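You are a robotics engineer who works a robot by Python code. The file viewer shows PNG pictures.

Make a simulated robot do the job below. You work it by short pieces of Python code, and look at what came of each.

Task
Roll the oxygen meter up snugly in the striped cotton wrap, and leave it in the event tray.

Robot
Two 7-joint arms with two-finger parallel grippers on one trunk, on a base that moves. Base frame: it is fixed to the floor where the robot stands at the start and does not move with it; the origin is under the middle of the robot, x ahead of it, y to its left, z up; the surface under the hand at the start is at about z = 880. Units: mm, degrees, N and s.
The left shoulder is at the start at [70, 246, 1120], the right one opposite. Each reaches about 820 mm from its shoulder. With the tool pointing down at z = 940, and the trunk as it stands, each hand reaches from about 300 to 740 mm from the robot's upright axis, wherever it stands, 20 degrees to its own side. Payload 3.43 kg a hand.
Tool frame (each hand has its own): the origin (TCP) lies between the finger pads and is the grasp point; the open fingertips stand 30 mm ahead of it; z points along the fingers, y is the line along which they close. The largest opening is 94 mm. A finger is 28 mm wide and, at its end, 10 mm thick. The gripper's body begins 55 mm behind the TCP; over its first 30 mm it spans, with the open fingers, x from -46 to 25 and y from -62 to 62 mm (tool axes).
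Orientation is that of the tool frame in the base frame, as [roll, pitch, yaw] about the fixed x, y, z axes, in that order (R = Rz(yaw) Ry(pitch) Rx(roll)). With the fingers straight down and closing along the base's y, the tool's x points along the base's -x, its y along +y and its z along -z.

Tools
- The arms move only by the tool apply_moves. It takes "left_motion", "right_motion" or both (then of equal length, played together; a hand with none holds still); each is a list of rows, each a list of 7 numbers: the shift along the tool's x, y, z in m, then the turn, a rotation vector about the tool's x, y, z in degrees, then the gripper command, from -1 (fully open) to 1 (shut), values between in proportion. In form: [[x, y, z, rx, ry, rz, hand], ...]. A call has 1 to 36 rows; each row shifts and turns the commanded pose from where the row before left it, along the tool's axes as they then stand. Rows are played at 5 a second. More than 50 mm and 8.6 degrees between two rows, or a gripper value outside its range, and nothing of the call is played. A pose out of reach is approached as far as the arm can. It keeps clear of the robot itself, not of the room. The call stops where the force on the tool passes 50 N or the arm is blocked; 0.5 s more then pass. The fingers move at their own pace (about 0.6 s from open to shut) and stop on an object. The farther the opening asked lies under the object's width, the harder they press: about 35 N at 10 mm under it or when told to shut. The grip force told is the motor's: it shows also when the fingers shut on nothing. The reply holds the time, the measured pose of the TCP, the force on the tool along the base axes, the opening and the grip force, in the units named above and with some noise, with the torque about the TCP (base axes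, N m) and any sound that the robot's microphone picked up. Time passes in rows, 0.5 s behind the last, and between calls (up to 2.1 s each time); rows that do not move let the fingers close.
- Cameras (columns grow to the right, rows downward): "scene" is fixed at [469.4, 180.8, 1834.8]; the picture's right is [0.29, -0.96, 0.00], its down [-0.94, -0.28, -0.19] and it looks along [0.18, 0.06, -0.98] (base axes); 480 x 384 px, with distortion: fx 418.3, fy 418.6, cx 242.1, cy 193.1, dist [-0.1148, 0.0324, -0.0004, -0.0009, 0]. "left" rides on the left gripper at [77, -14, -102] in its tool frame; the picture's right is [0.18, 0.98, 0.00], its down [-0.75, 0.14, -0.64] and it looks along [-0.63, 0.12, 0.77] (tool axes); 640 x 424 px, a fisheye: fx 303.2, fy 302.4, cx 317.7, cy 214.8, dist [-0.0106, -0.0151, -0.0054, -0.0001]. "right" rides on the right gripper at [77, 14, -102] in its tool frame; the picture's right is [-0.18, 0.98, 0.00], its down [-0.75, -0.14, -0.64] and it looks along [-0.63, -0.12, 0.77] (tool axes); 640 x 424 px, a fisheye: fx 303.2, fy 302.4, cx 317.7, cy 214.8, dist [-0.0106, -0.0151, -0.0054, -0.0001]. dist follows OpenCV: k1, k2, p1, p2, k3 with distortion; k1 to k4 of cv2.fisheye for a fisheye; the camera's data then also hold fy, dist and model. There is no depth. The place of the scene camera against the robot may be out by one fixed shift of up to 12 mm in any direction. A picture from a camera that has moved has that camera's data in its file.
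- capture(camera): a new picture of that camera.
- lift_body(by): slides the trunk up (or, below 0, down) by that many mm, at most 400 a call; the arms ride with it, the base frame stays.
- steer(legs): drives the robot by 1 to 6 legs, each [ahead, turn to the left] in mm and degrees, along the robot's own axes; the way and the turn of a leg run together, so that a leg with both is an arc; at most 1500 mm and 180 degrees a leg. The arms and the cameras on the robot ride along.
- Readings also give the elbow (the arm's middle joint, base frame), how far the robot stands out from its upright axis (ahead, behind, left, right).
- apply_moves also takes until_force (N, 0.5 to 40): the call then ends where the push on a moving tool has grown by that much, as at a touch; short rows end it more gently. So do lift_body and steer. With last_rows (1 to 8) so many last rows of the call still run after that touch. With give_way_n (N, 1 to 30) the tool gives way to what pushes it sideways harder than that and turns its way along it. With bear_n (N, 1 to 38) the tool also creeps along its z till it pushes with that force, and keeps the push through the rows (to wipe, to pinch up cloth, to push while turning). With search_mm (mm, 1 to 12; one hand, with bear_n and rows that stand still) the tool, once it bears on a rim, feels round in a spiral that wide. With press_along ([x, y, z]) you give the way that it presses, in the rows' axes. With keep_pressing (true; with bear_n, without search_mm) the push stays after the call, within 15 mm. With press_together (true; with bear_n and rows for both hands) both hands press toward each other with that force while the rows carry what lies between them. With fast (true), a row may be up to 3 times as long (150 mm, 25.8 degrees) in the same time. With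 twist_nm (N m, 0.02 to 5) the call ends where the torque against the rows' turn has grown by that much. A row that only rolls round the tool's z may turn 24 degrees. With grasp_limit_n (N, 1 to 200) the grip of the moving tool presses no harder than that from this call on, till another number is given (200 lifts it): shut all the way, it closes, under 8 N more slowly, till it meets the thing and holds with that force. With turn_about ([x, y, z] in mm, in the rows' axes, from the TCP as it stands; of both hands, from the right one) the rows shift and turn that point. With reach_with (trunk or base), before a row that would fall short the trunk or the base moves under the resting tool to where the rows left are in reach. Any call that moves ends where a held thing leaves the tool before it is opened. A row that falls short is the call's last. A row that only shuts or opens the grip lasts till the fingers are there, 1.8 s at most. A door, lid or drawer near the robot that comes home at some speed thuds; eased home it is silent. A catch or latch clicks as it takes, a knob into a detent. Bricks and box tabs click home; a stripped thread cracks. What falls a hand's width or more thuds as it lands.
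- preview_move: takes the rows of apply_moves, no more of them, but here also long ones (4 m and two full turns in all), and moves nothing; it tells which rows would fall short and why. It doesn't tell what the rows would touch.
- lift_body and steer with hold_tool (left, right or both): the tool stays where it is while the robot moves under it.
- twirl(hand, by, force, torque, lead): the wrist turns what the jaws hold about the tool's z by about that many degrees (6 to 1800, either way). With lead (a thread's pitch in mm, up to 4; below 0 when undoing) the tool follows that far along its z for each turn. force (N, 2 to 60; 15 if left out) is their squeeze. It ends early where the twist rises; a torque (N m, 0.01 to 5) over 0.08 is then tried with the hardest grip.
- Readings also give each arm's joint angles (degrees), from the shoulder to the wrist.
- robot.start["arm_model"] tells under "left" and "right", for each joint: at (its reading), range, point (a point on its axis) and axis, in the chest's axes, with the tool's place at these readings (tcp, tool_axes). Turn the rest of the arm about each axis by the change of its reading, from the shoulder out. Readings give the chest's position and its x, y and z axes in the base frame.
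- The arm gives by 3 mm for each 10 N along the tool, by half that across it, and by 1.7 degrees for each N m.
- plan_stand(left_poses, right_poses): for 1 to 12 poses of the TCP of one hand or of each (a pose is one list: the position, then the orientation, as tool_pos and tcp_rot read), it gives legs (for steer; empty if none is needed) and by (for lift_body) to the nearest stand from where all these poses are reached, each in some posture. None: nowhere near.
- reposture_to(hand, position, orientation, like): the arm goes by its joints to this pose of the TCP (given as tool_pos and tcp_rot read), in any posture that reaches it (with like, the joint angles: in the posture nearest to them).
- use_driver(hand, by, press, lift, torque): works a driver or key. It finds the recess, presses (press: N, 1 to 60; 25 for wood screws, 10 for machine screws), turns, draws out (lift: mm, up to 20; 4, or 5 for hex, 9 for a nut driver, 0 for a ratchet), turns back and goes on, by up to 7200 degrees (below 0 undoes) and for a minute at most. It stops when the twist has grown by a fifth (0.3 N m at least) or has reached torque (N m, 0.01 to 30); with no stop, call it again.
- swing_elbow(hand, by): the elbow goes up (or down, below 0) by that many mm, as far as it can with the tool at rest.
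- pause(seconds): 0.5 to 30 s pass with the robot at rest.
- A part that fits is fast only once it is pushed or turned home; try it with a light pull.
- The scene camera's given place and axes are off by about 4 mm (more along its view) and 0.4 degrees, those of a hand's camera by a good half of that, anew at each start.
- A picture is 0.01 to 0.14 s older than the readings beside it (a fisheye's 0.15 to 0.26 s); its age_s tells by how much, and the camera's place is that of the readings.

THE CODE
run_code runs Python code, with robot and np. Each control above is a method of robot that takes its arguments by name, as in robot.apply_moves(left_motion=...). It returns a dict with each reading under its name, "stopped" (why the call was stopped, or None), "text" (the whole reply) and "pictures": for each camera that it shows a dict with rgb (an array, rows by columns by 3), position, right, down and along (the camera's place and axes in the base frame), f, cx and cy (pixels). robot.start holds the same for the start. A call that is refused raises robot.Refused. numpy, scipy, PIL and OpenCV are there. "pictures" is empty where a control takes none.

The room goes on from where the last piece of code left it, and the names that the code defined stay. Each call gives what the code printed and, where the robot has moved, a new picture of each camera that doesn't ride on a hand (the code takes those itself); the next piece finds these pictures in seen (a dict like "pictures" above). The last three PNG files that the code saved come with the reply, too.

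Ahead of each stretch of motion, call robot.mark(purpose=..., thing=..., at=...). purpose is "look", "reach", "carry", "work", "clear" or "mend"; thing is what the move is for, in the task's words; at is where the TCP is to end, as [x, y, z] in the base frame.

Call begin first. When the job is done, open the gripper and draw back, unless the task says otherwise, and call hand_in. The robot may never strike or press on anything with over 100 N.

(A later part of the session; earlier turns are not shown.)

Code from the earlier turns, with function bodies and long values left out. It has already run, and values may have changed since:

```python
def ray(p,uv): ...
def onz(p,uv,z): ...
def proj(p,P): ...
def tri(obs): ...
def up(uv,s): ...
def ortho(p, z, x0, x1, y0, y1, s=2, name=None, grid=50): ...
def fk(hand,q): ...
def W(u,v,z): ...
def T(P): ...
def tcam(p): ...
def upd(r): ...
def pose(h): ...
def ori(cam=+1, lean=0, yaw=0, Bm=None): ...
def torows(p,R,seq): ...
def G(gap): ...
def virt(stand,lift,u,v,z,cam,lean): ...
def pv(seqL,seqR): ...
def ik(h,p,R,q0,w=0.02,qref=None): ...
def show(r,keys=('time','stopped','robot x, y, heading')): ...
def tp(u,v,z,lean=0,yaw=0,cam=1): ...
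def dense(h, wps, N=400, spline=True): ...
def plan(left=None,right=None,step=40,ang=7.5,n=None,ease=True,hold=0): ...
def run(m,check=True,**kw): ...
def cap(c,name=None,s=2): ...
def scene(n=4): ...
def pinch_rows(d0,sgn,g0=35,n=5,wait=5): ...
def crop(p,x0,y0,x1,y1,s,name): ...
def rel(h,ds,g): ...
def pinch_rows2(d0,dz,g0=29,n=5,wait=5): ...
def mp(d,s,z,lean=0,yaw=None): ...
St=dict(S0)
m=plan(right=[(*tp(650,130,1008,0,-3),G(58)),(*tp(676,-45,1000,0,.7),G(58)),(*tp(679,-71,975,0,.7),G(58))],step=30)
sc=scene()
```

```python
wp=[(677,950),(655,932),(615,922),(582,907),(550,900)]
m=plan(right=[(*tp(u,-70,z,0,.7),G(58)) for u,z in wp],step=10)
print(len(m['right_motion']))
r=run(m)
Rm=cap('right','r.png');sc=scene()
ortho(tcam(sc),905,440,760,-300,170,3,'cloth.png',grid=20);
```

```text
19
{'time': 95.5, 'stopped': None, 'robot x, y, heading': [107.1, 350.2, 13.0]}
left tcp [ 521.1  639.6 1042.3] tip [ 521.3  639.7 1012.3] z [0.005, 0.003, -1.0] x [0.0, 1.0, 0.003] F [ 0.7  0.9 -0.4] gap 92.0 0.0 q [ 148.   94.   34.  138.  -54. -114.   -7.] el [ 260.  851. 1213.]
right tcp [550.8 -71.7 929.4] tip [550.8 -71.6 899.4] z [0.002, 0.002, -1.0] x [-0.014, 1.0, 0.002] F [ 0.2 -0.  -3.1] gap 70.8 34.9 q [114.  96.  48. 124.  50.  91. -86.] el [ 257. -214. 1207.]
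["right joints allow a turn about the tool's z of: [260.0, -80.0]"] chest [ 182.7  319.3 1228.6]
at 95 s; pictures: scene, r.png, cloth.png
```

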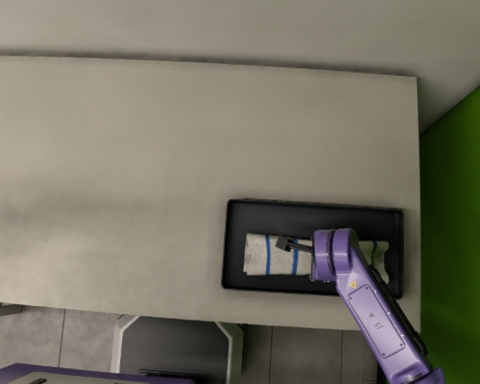

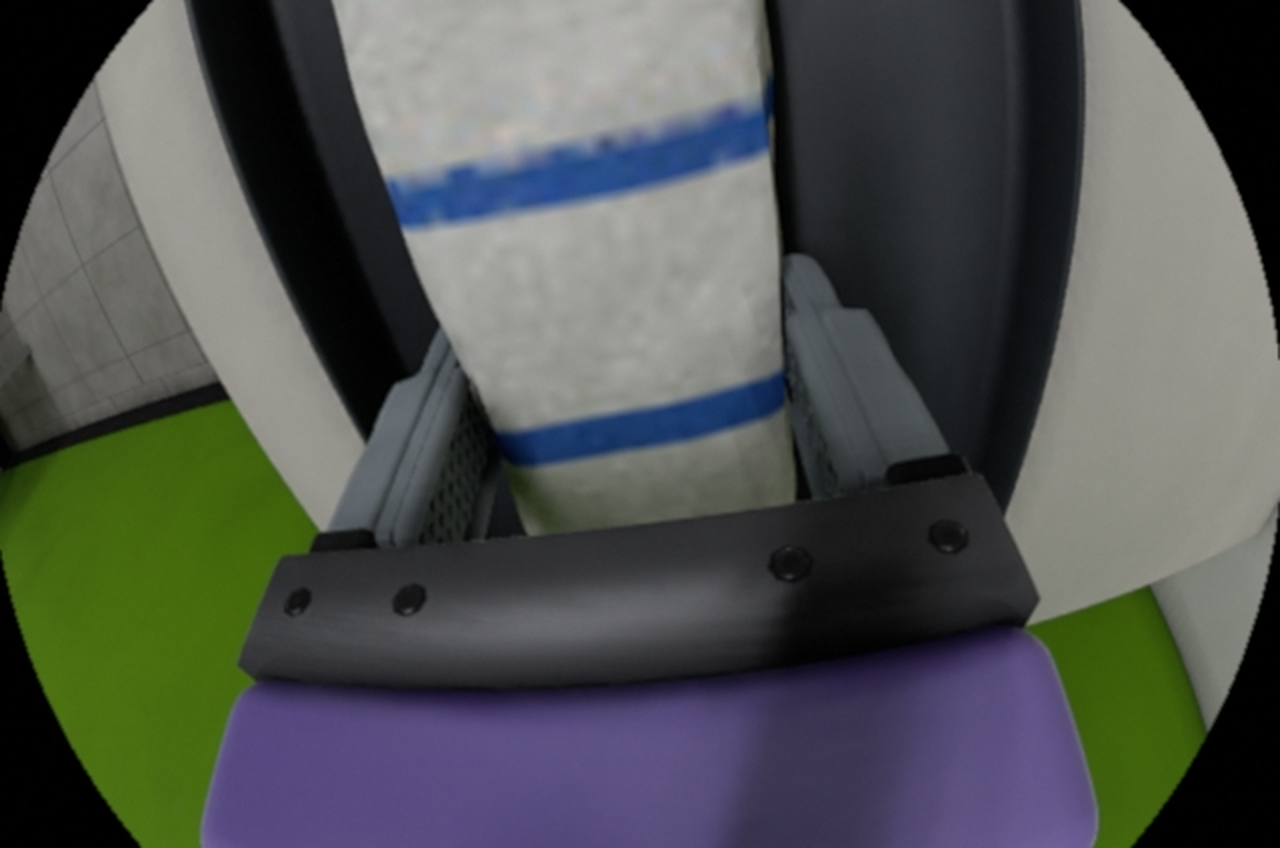

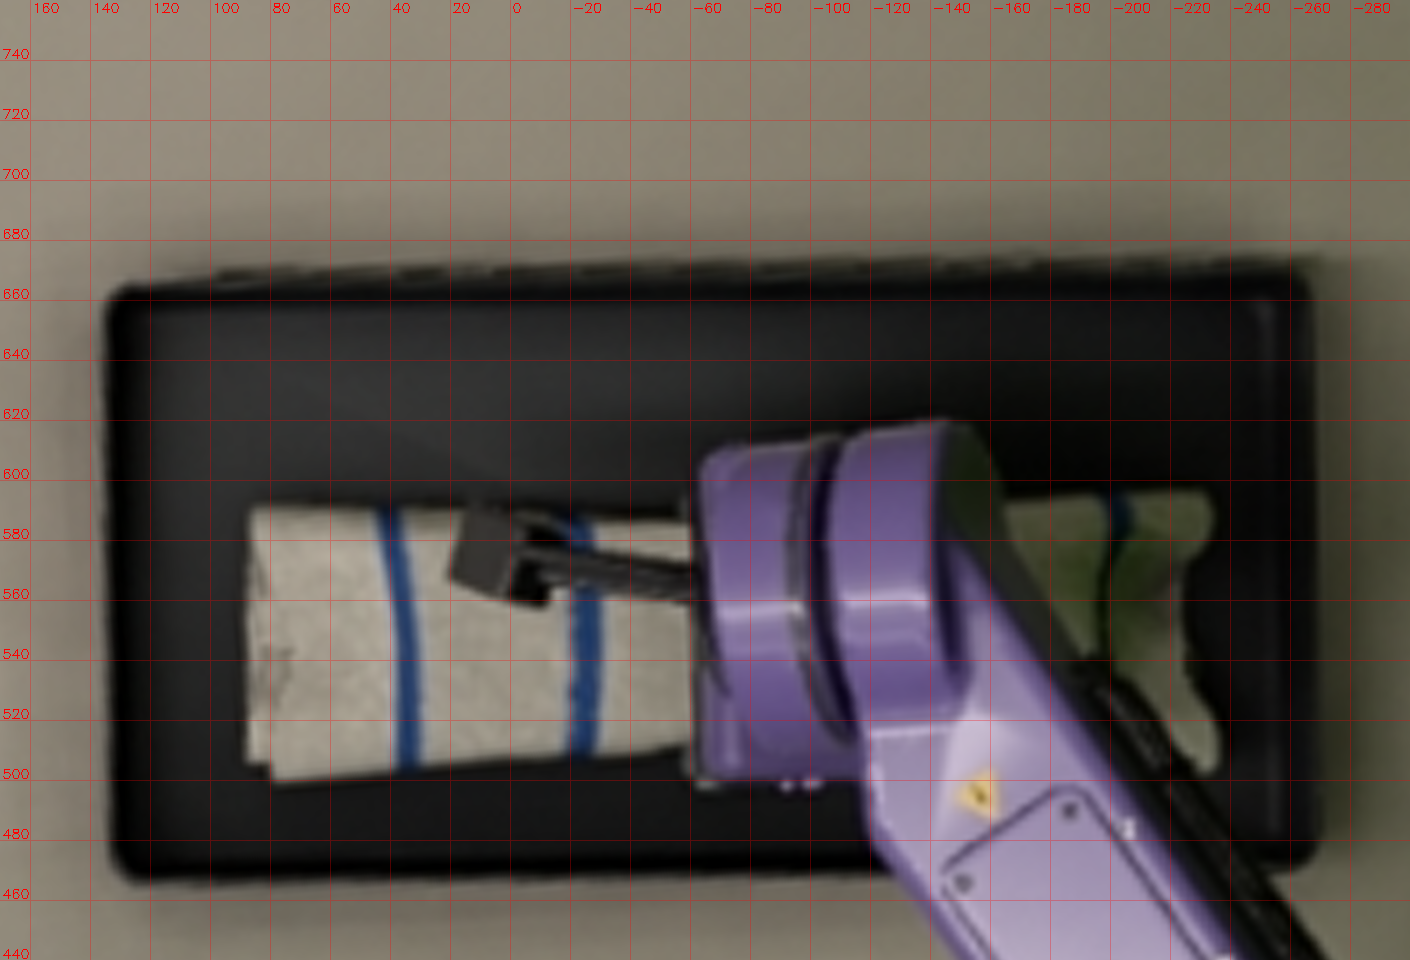

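```python
r=run({'right_motion':rel('right',[(-1.2,0,-1.5)]*9,G(58))},until_force=4)
Rm=cap('right','r.png')
```

```text
{'time': 97.1, 'stopped': "stopped in row 6 (right hand): the force on the tool changed by as much as was asked; the commanded pose now lies on the row's line, as far along as the tool got", 'robot x, y, heading': [107.1, 350.2, 13.0]}
left tcp [ 521.1  639.8 1042.1] tip [ 521.2  639.9 1012.1] z [0.005, 0.003, -1.0] x [0.0, 1.0, 0.003] F [-0.4 -0.4  0.5] gap 92.0 0.0 q [ 148.   94.   34.  138.  -54. -114.   -7.] el [ 260.  851. 1213.]
right tcp [546.5 -69.6 927.2] tip [546.5 -69.6 897.2] z [0.0, 0.0, -1.0] x [-0.014, 1.0, 0.0] F [ 0.2  0.2 -1.2] gap 70.8 35.2 q [114.  97.  47. 125.  50.  90. -86.] el [ 256. -220. 1207.]
["right joints allow a turn about the tool's z of: [320.0, -80.0]", "stopped in row 6 (right hand): the force on the tool changed by as much as was asked; the commanded pose now lies on the row's line, as far along as the tool got"] chest [ 182.7  319.5 1228.6]
at 97 s; pictures: scene, r.png
```

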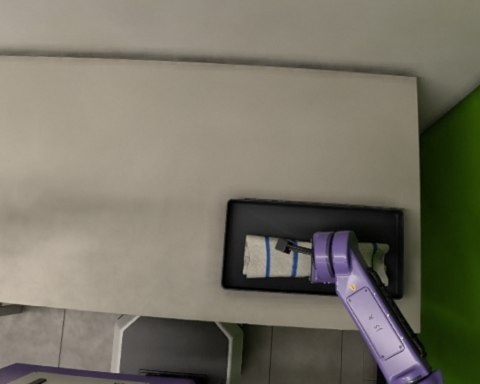

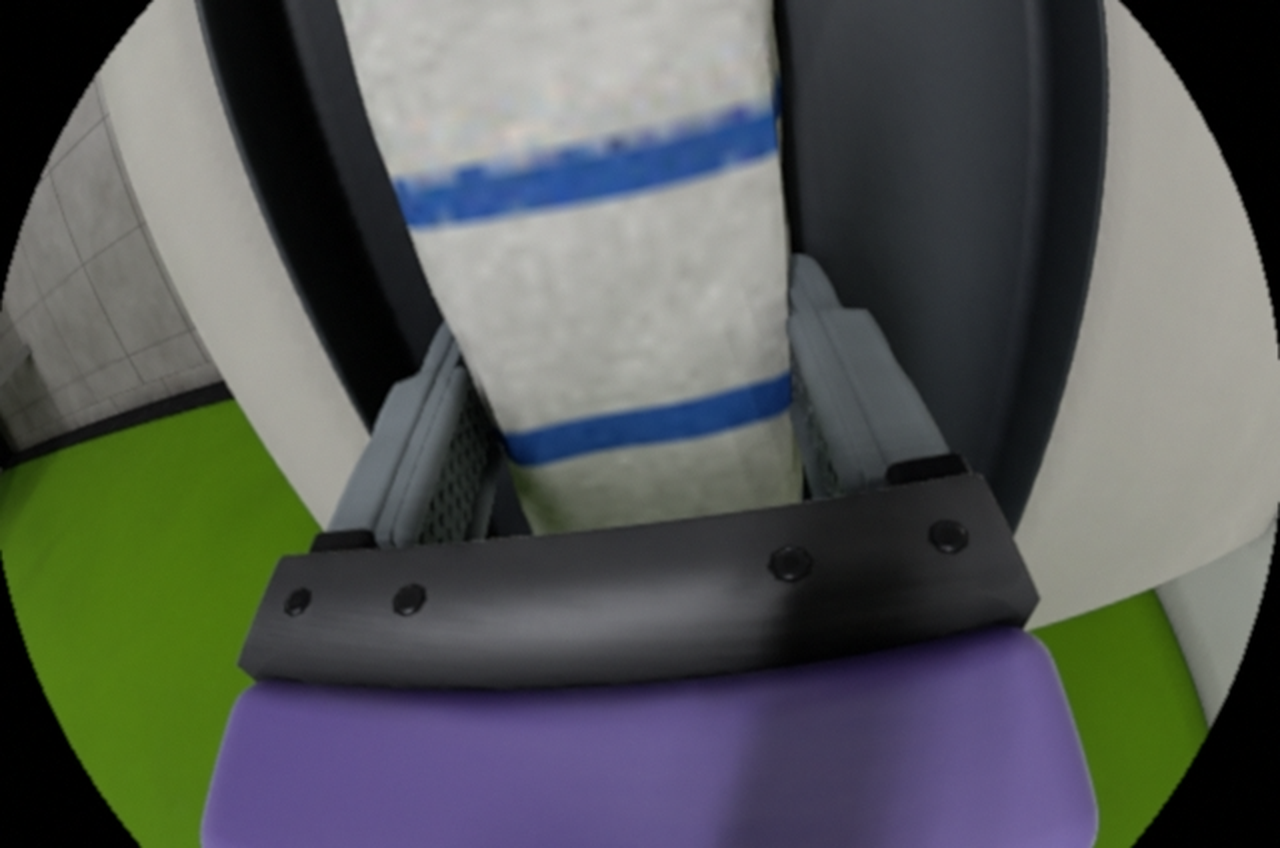

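```python
robot.mark(purpose='clear',thing='wrapped oxygen meter',at=W(440,-185,1050).tolist())
r=run({'right_motion':[[0,0,0,0,0,0,G(80)],[0,0,0,0,0,0,G(90)]]},check=False)
m=plan(right=[(*tp(546.5,-69.6,940,0,.7),G(90)),(*tp(535,-85,990,0,.7),-1)],step=22)
r=run(m)
Rm=cap('right','r.png')
ortho(tcam(Rm),915,460,660,-260,60,4,'o_r.png',grid=20);
```

```text
{'time': 98.0, 'stopped': None, 'robot x, y, heading': [107.1, 350.2, 13.0]}
left tcp [ 521.   639.8 1042.2] tip [ 521.1  639.9 1012.2] z [0.005, 0.003, -1.0] x [0.0, 1.0, 0.003] F [ 0.3  0.1 -0.1] gap 92.0 0.1 q [ 148.   94.   34.  138.  -54. -114.   -7.] el [ 260.  851. 1213.]
right tcp [546.8 -71.3 925.1] tip [546.8 -71.3 895.1] z [0.002, 0.0, -1.0] x [-0.014, 1.0, 0.0] F [-0.2  0.1  0. ] gap 89.9 0.0 q [114.  97.  47. 125.  50.  90. -86.] el [ 256. -220. 1207.]
["right joints allow a turn about the tool's z of: [320.0, -80.0]"] chest [ 182.6  319.5 1228.6]
{'time': 99.9, 'stopped': None, 'robot x, y, heading': [107.1, 350.2, 13.0]}
left tcp [ 520.9  639.8 1042.3] tip [ 521.   639.9 1012.3] z [0.005, 0.003, -1.0] x [0.0, 1.0, 0.003] F [-0.4  0.4  0.7] gap 92.0 0.1 q [ 148.   94.   34.  138.  -54. -114.   -7.] el [ 260.  851. 1213.]
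right tcp [ 534.2  -84.9 1020.2] tip [534.1 -84.9 990.2] z [-0.002, 0.002, -1.0] x [-0.016, 1.0, 0.002] F [-0.2 -1.   0.1] gap 93.6 0.0 q [ 118.  105.   62.  130.   46.  114. -101.] el [ 226. -212. 1193.]
["right joints allow a turn about the tool's z of: [310.0, -70.0]"] chest [ 182.3  319.5 1228.6]
at 100 s; pictures: scene, r.png, o_r.png
```

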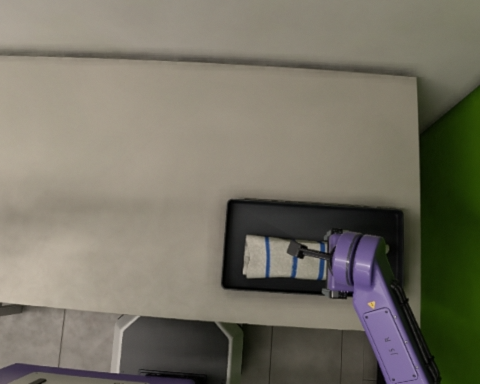

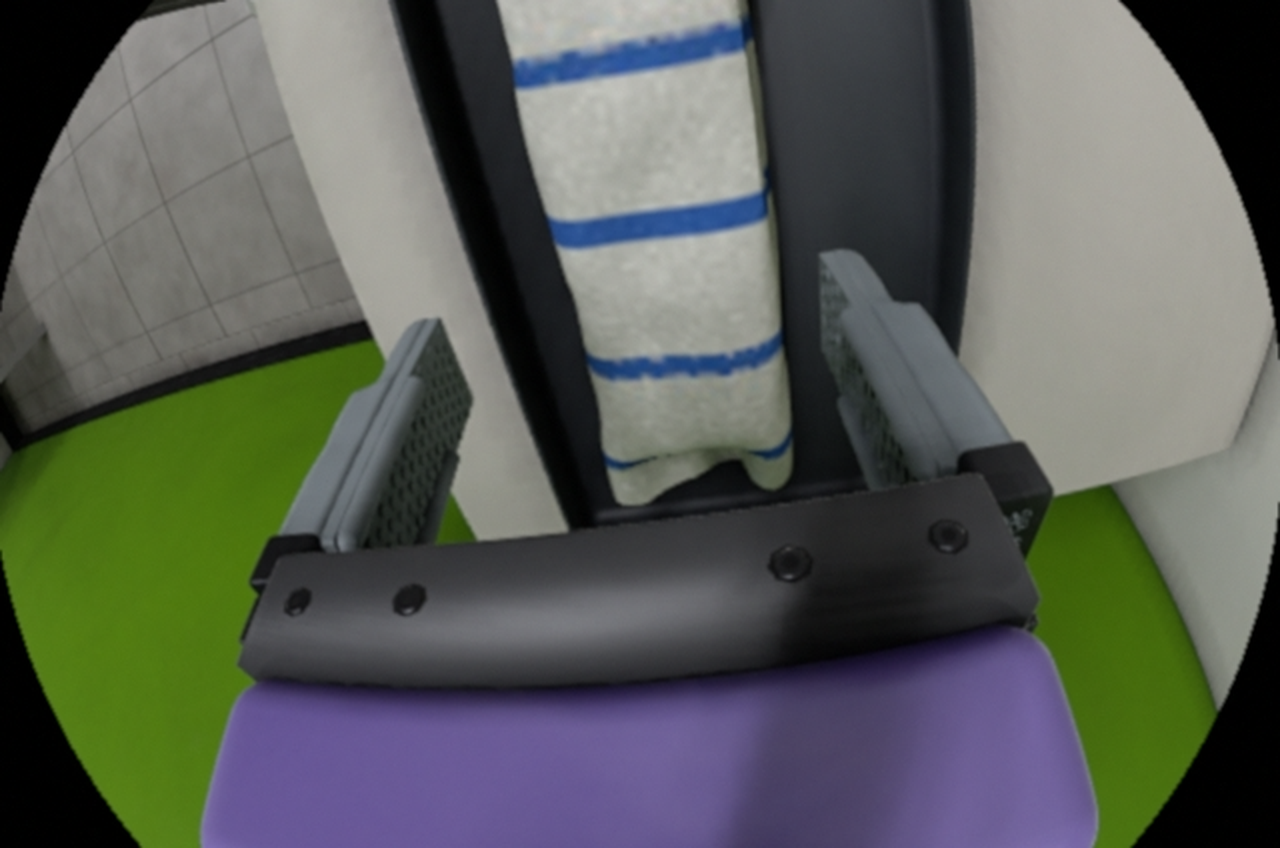

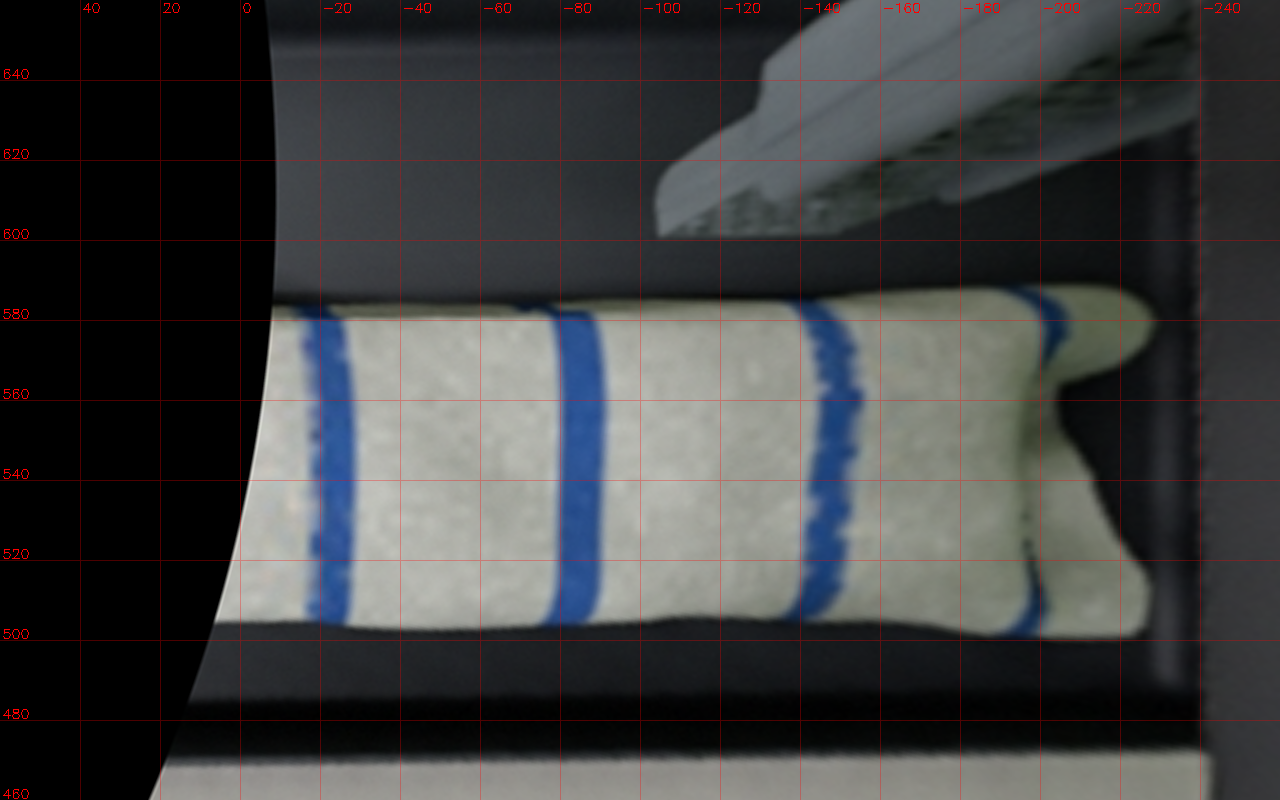

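```python
m=plan(right=[(*tp(445,-190,1030,0,.7),-1)],step=30)
r=run(m)
sc=scene(6)
ortho(tcam(sc),905,440,700,-300,170,3,'cloth.png',grid=20);Rm=cap('right','r.png')
ortho(tcam(St),905,440,700,-300,170,3,'before.png',grid=20);
```

```text
{'time': 101.7, 'stopped': None, 'robot x, y, heading': [107.1, 350.2, 13.0]}
left tcp [ 520.9  639.8 1042.3] tip [ 521.   639.9 1012.3] z [0.005, 0.003, -1.0] x [0.0, 1.0, 0.003] F [-0.1 -0.9  0.9] gap 92.0 0.1 q [ 148.   94.   34.  138.  -54. -114.   -7.] el [ 260.  851. 1213.]
right tcp [ 446.4 -189.3 1063.1] tip [ 446.4 -189.3 1033.1] z [-0.002, 0.002, -1.0] x [-0.016, 1.0, 0.002] F [-0.4  0.1 -0.8] gap 93.6 0.0 q [ 107.  127.   84.  129.   41.  128. -134.] el [ 120. -180. 1180.]
["right joints allow a turn about the tool's z of: [330.0, -50.0]"] chest [ 182.3  319.5 1228.6]
at 102 s; pictures: scene, cloth.png, r.png, before.png
```

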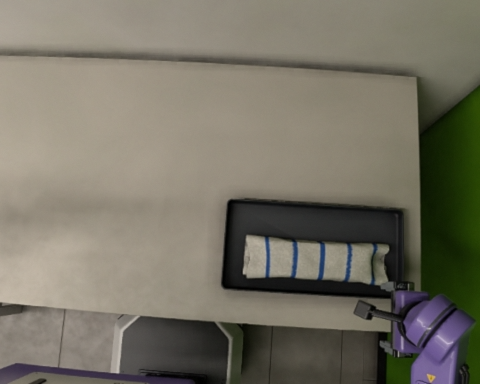

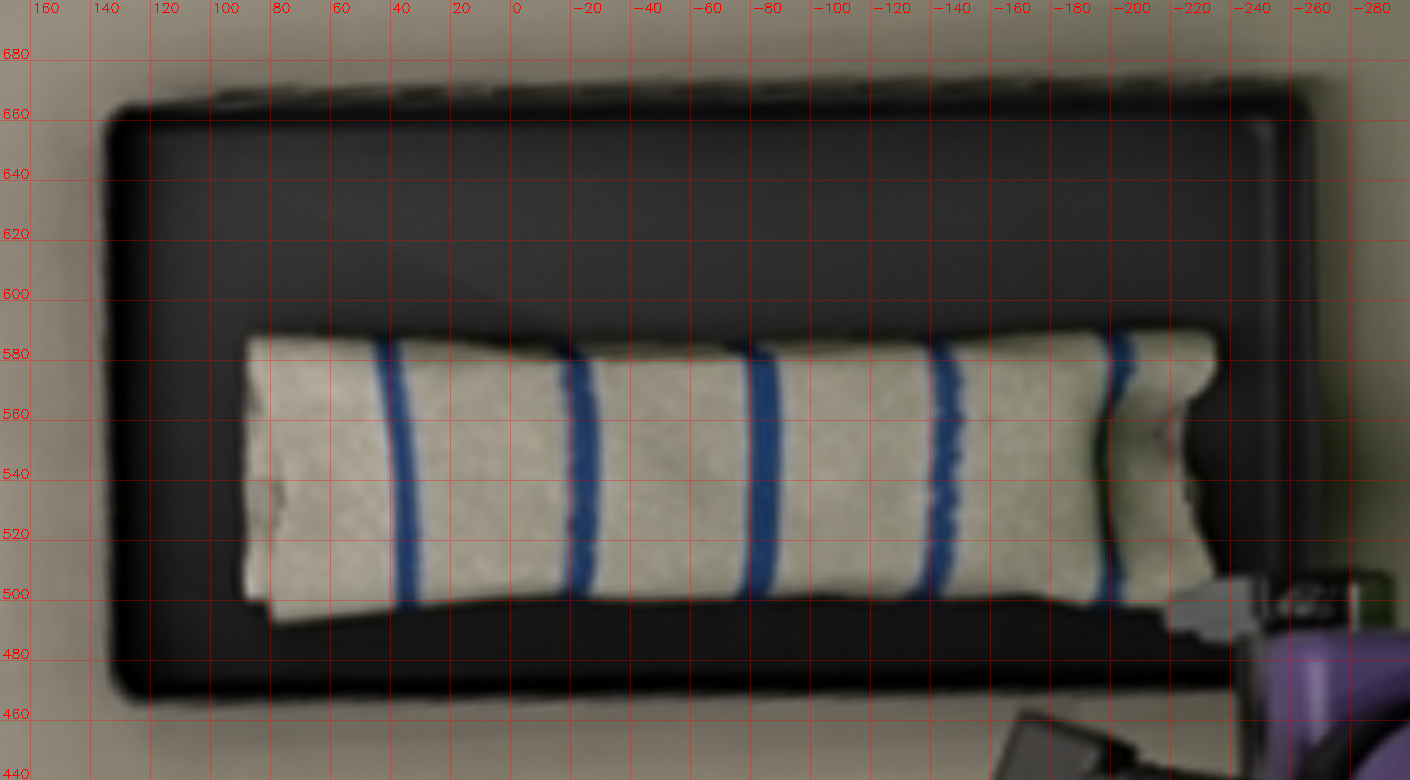

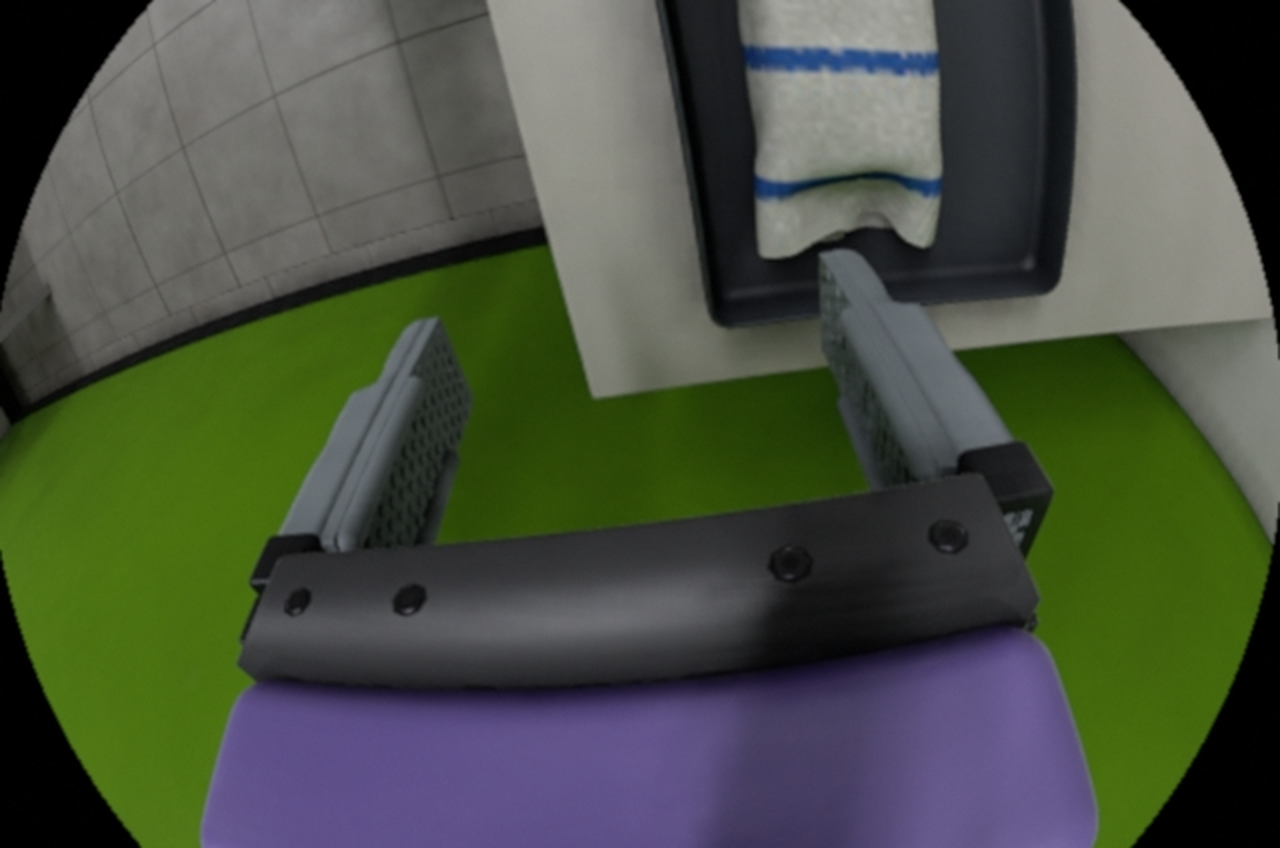

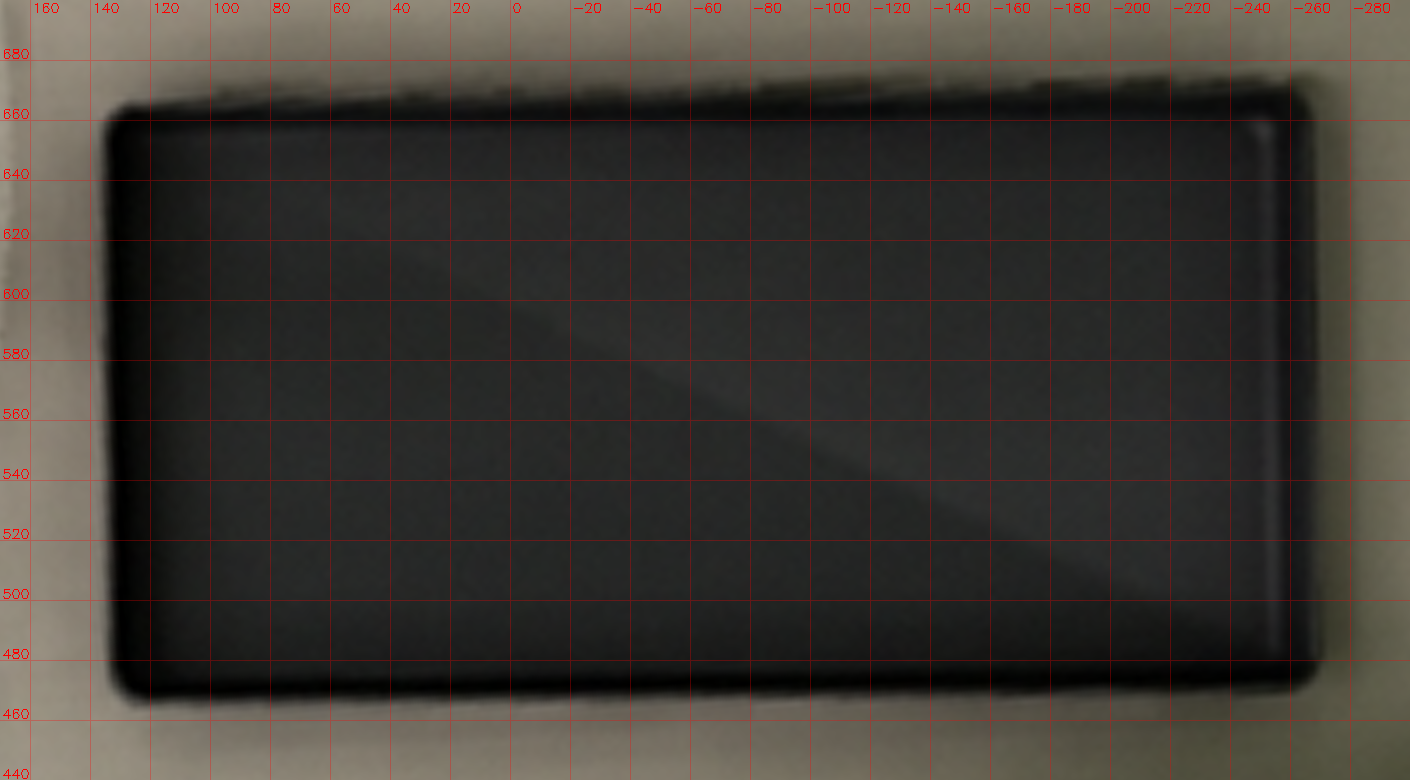

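Request:
hand_in()

```text
Handed in.
```

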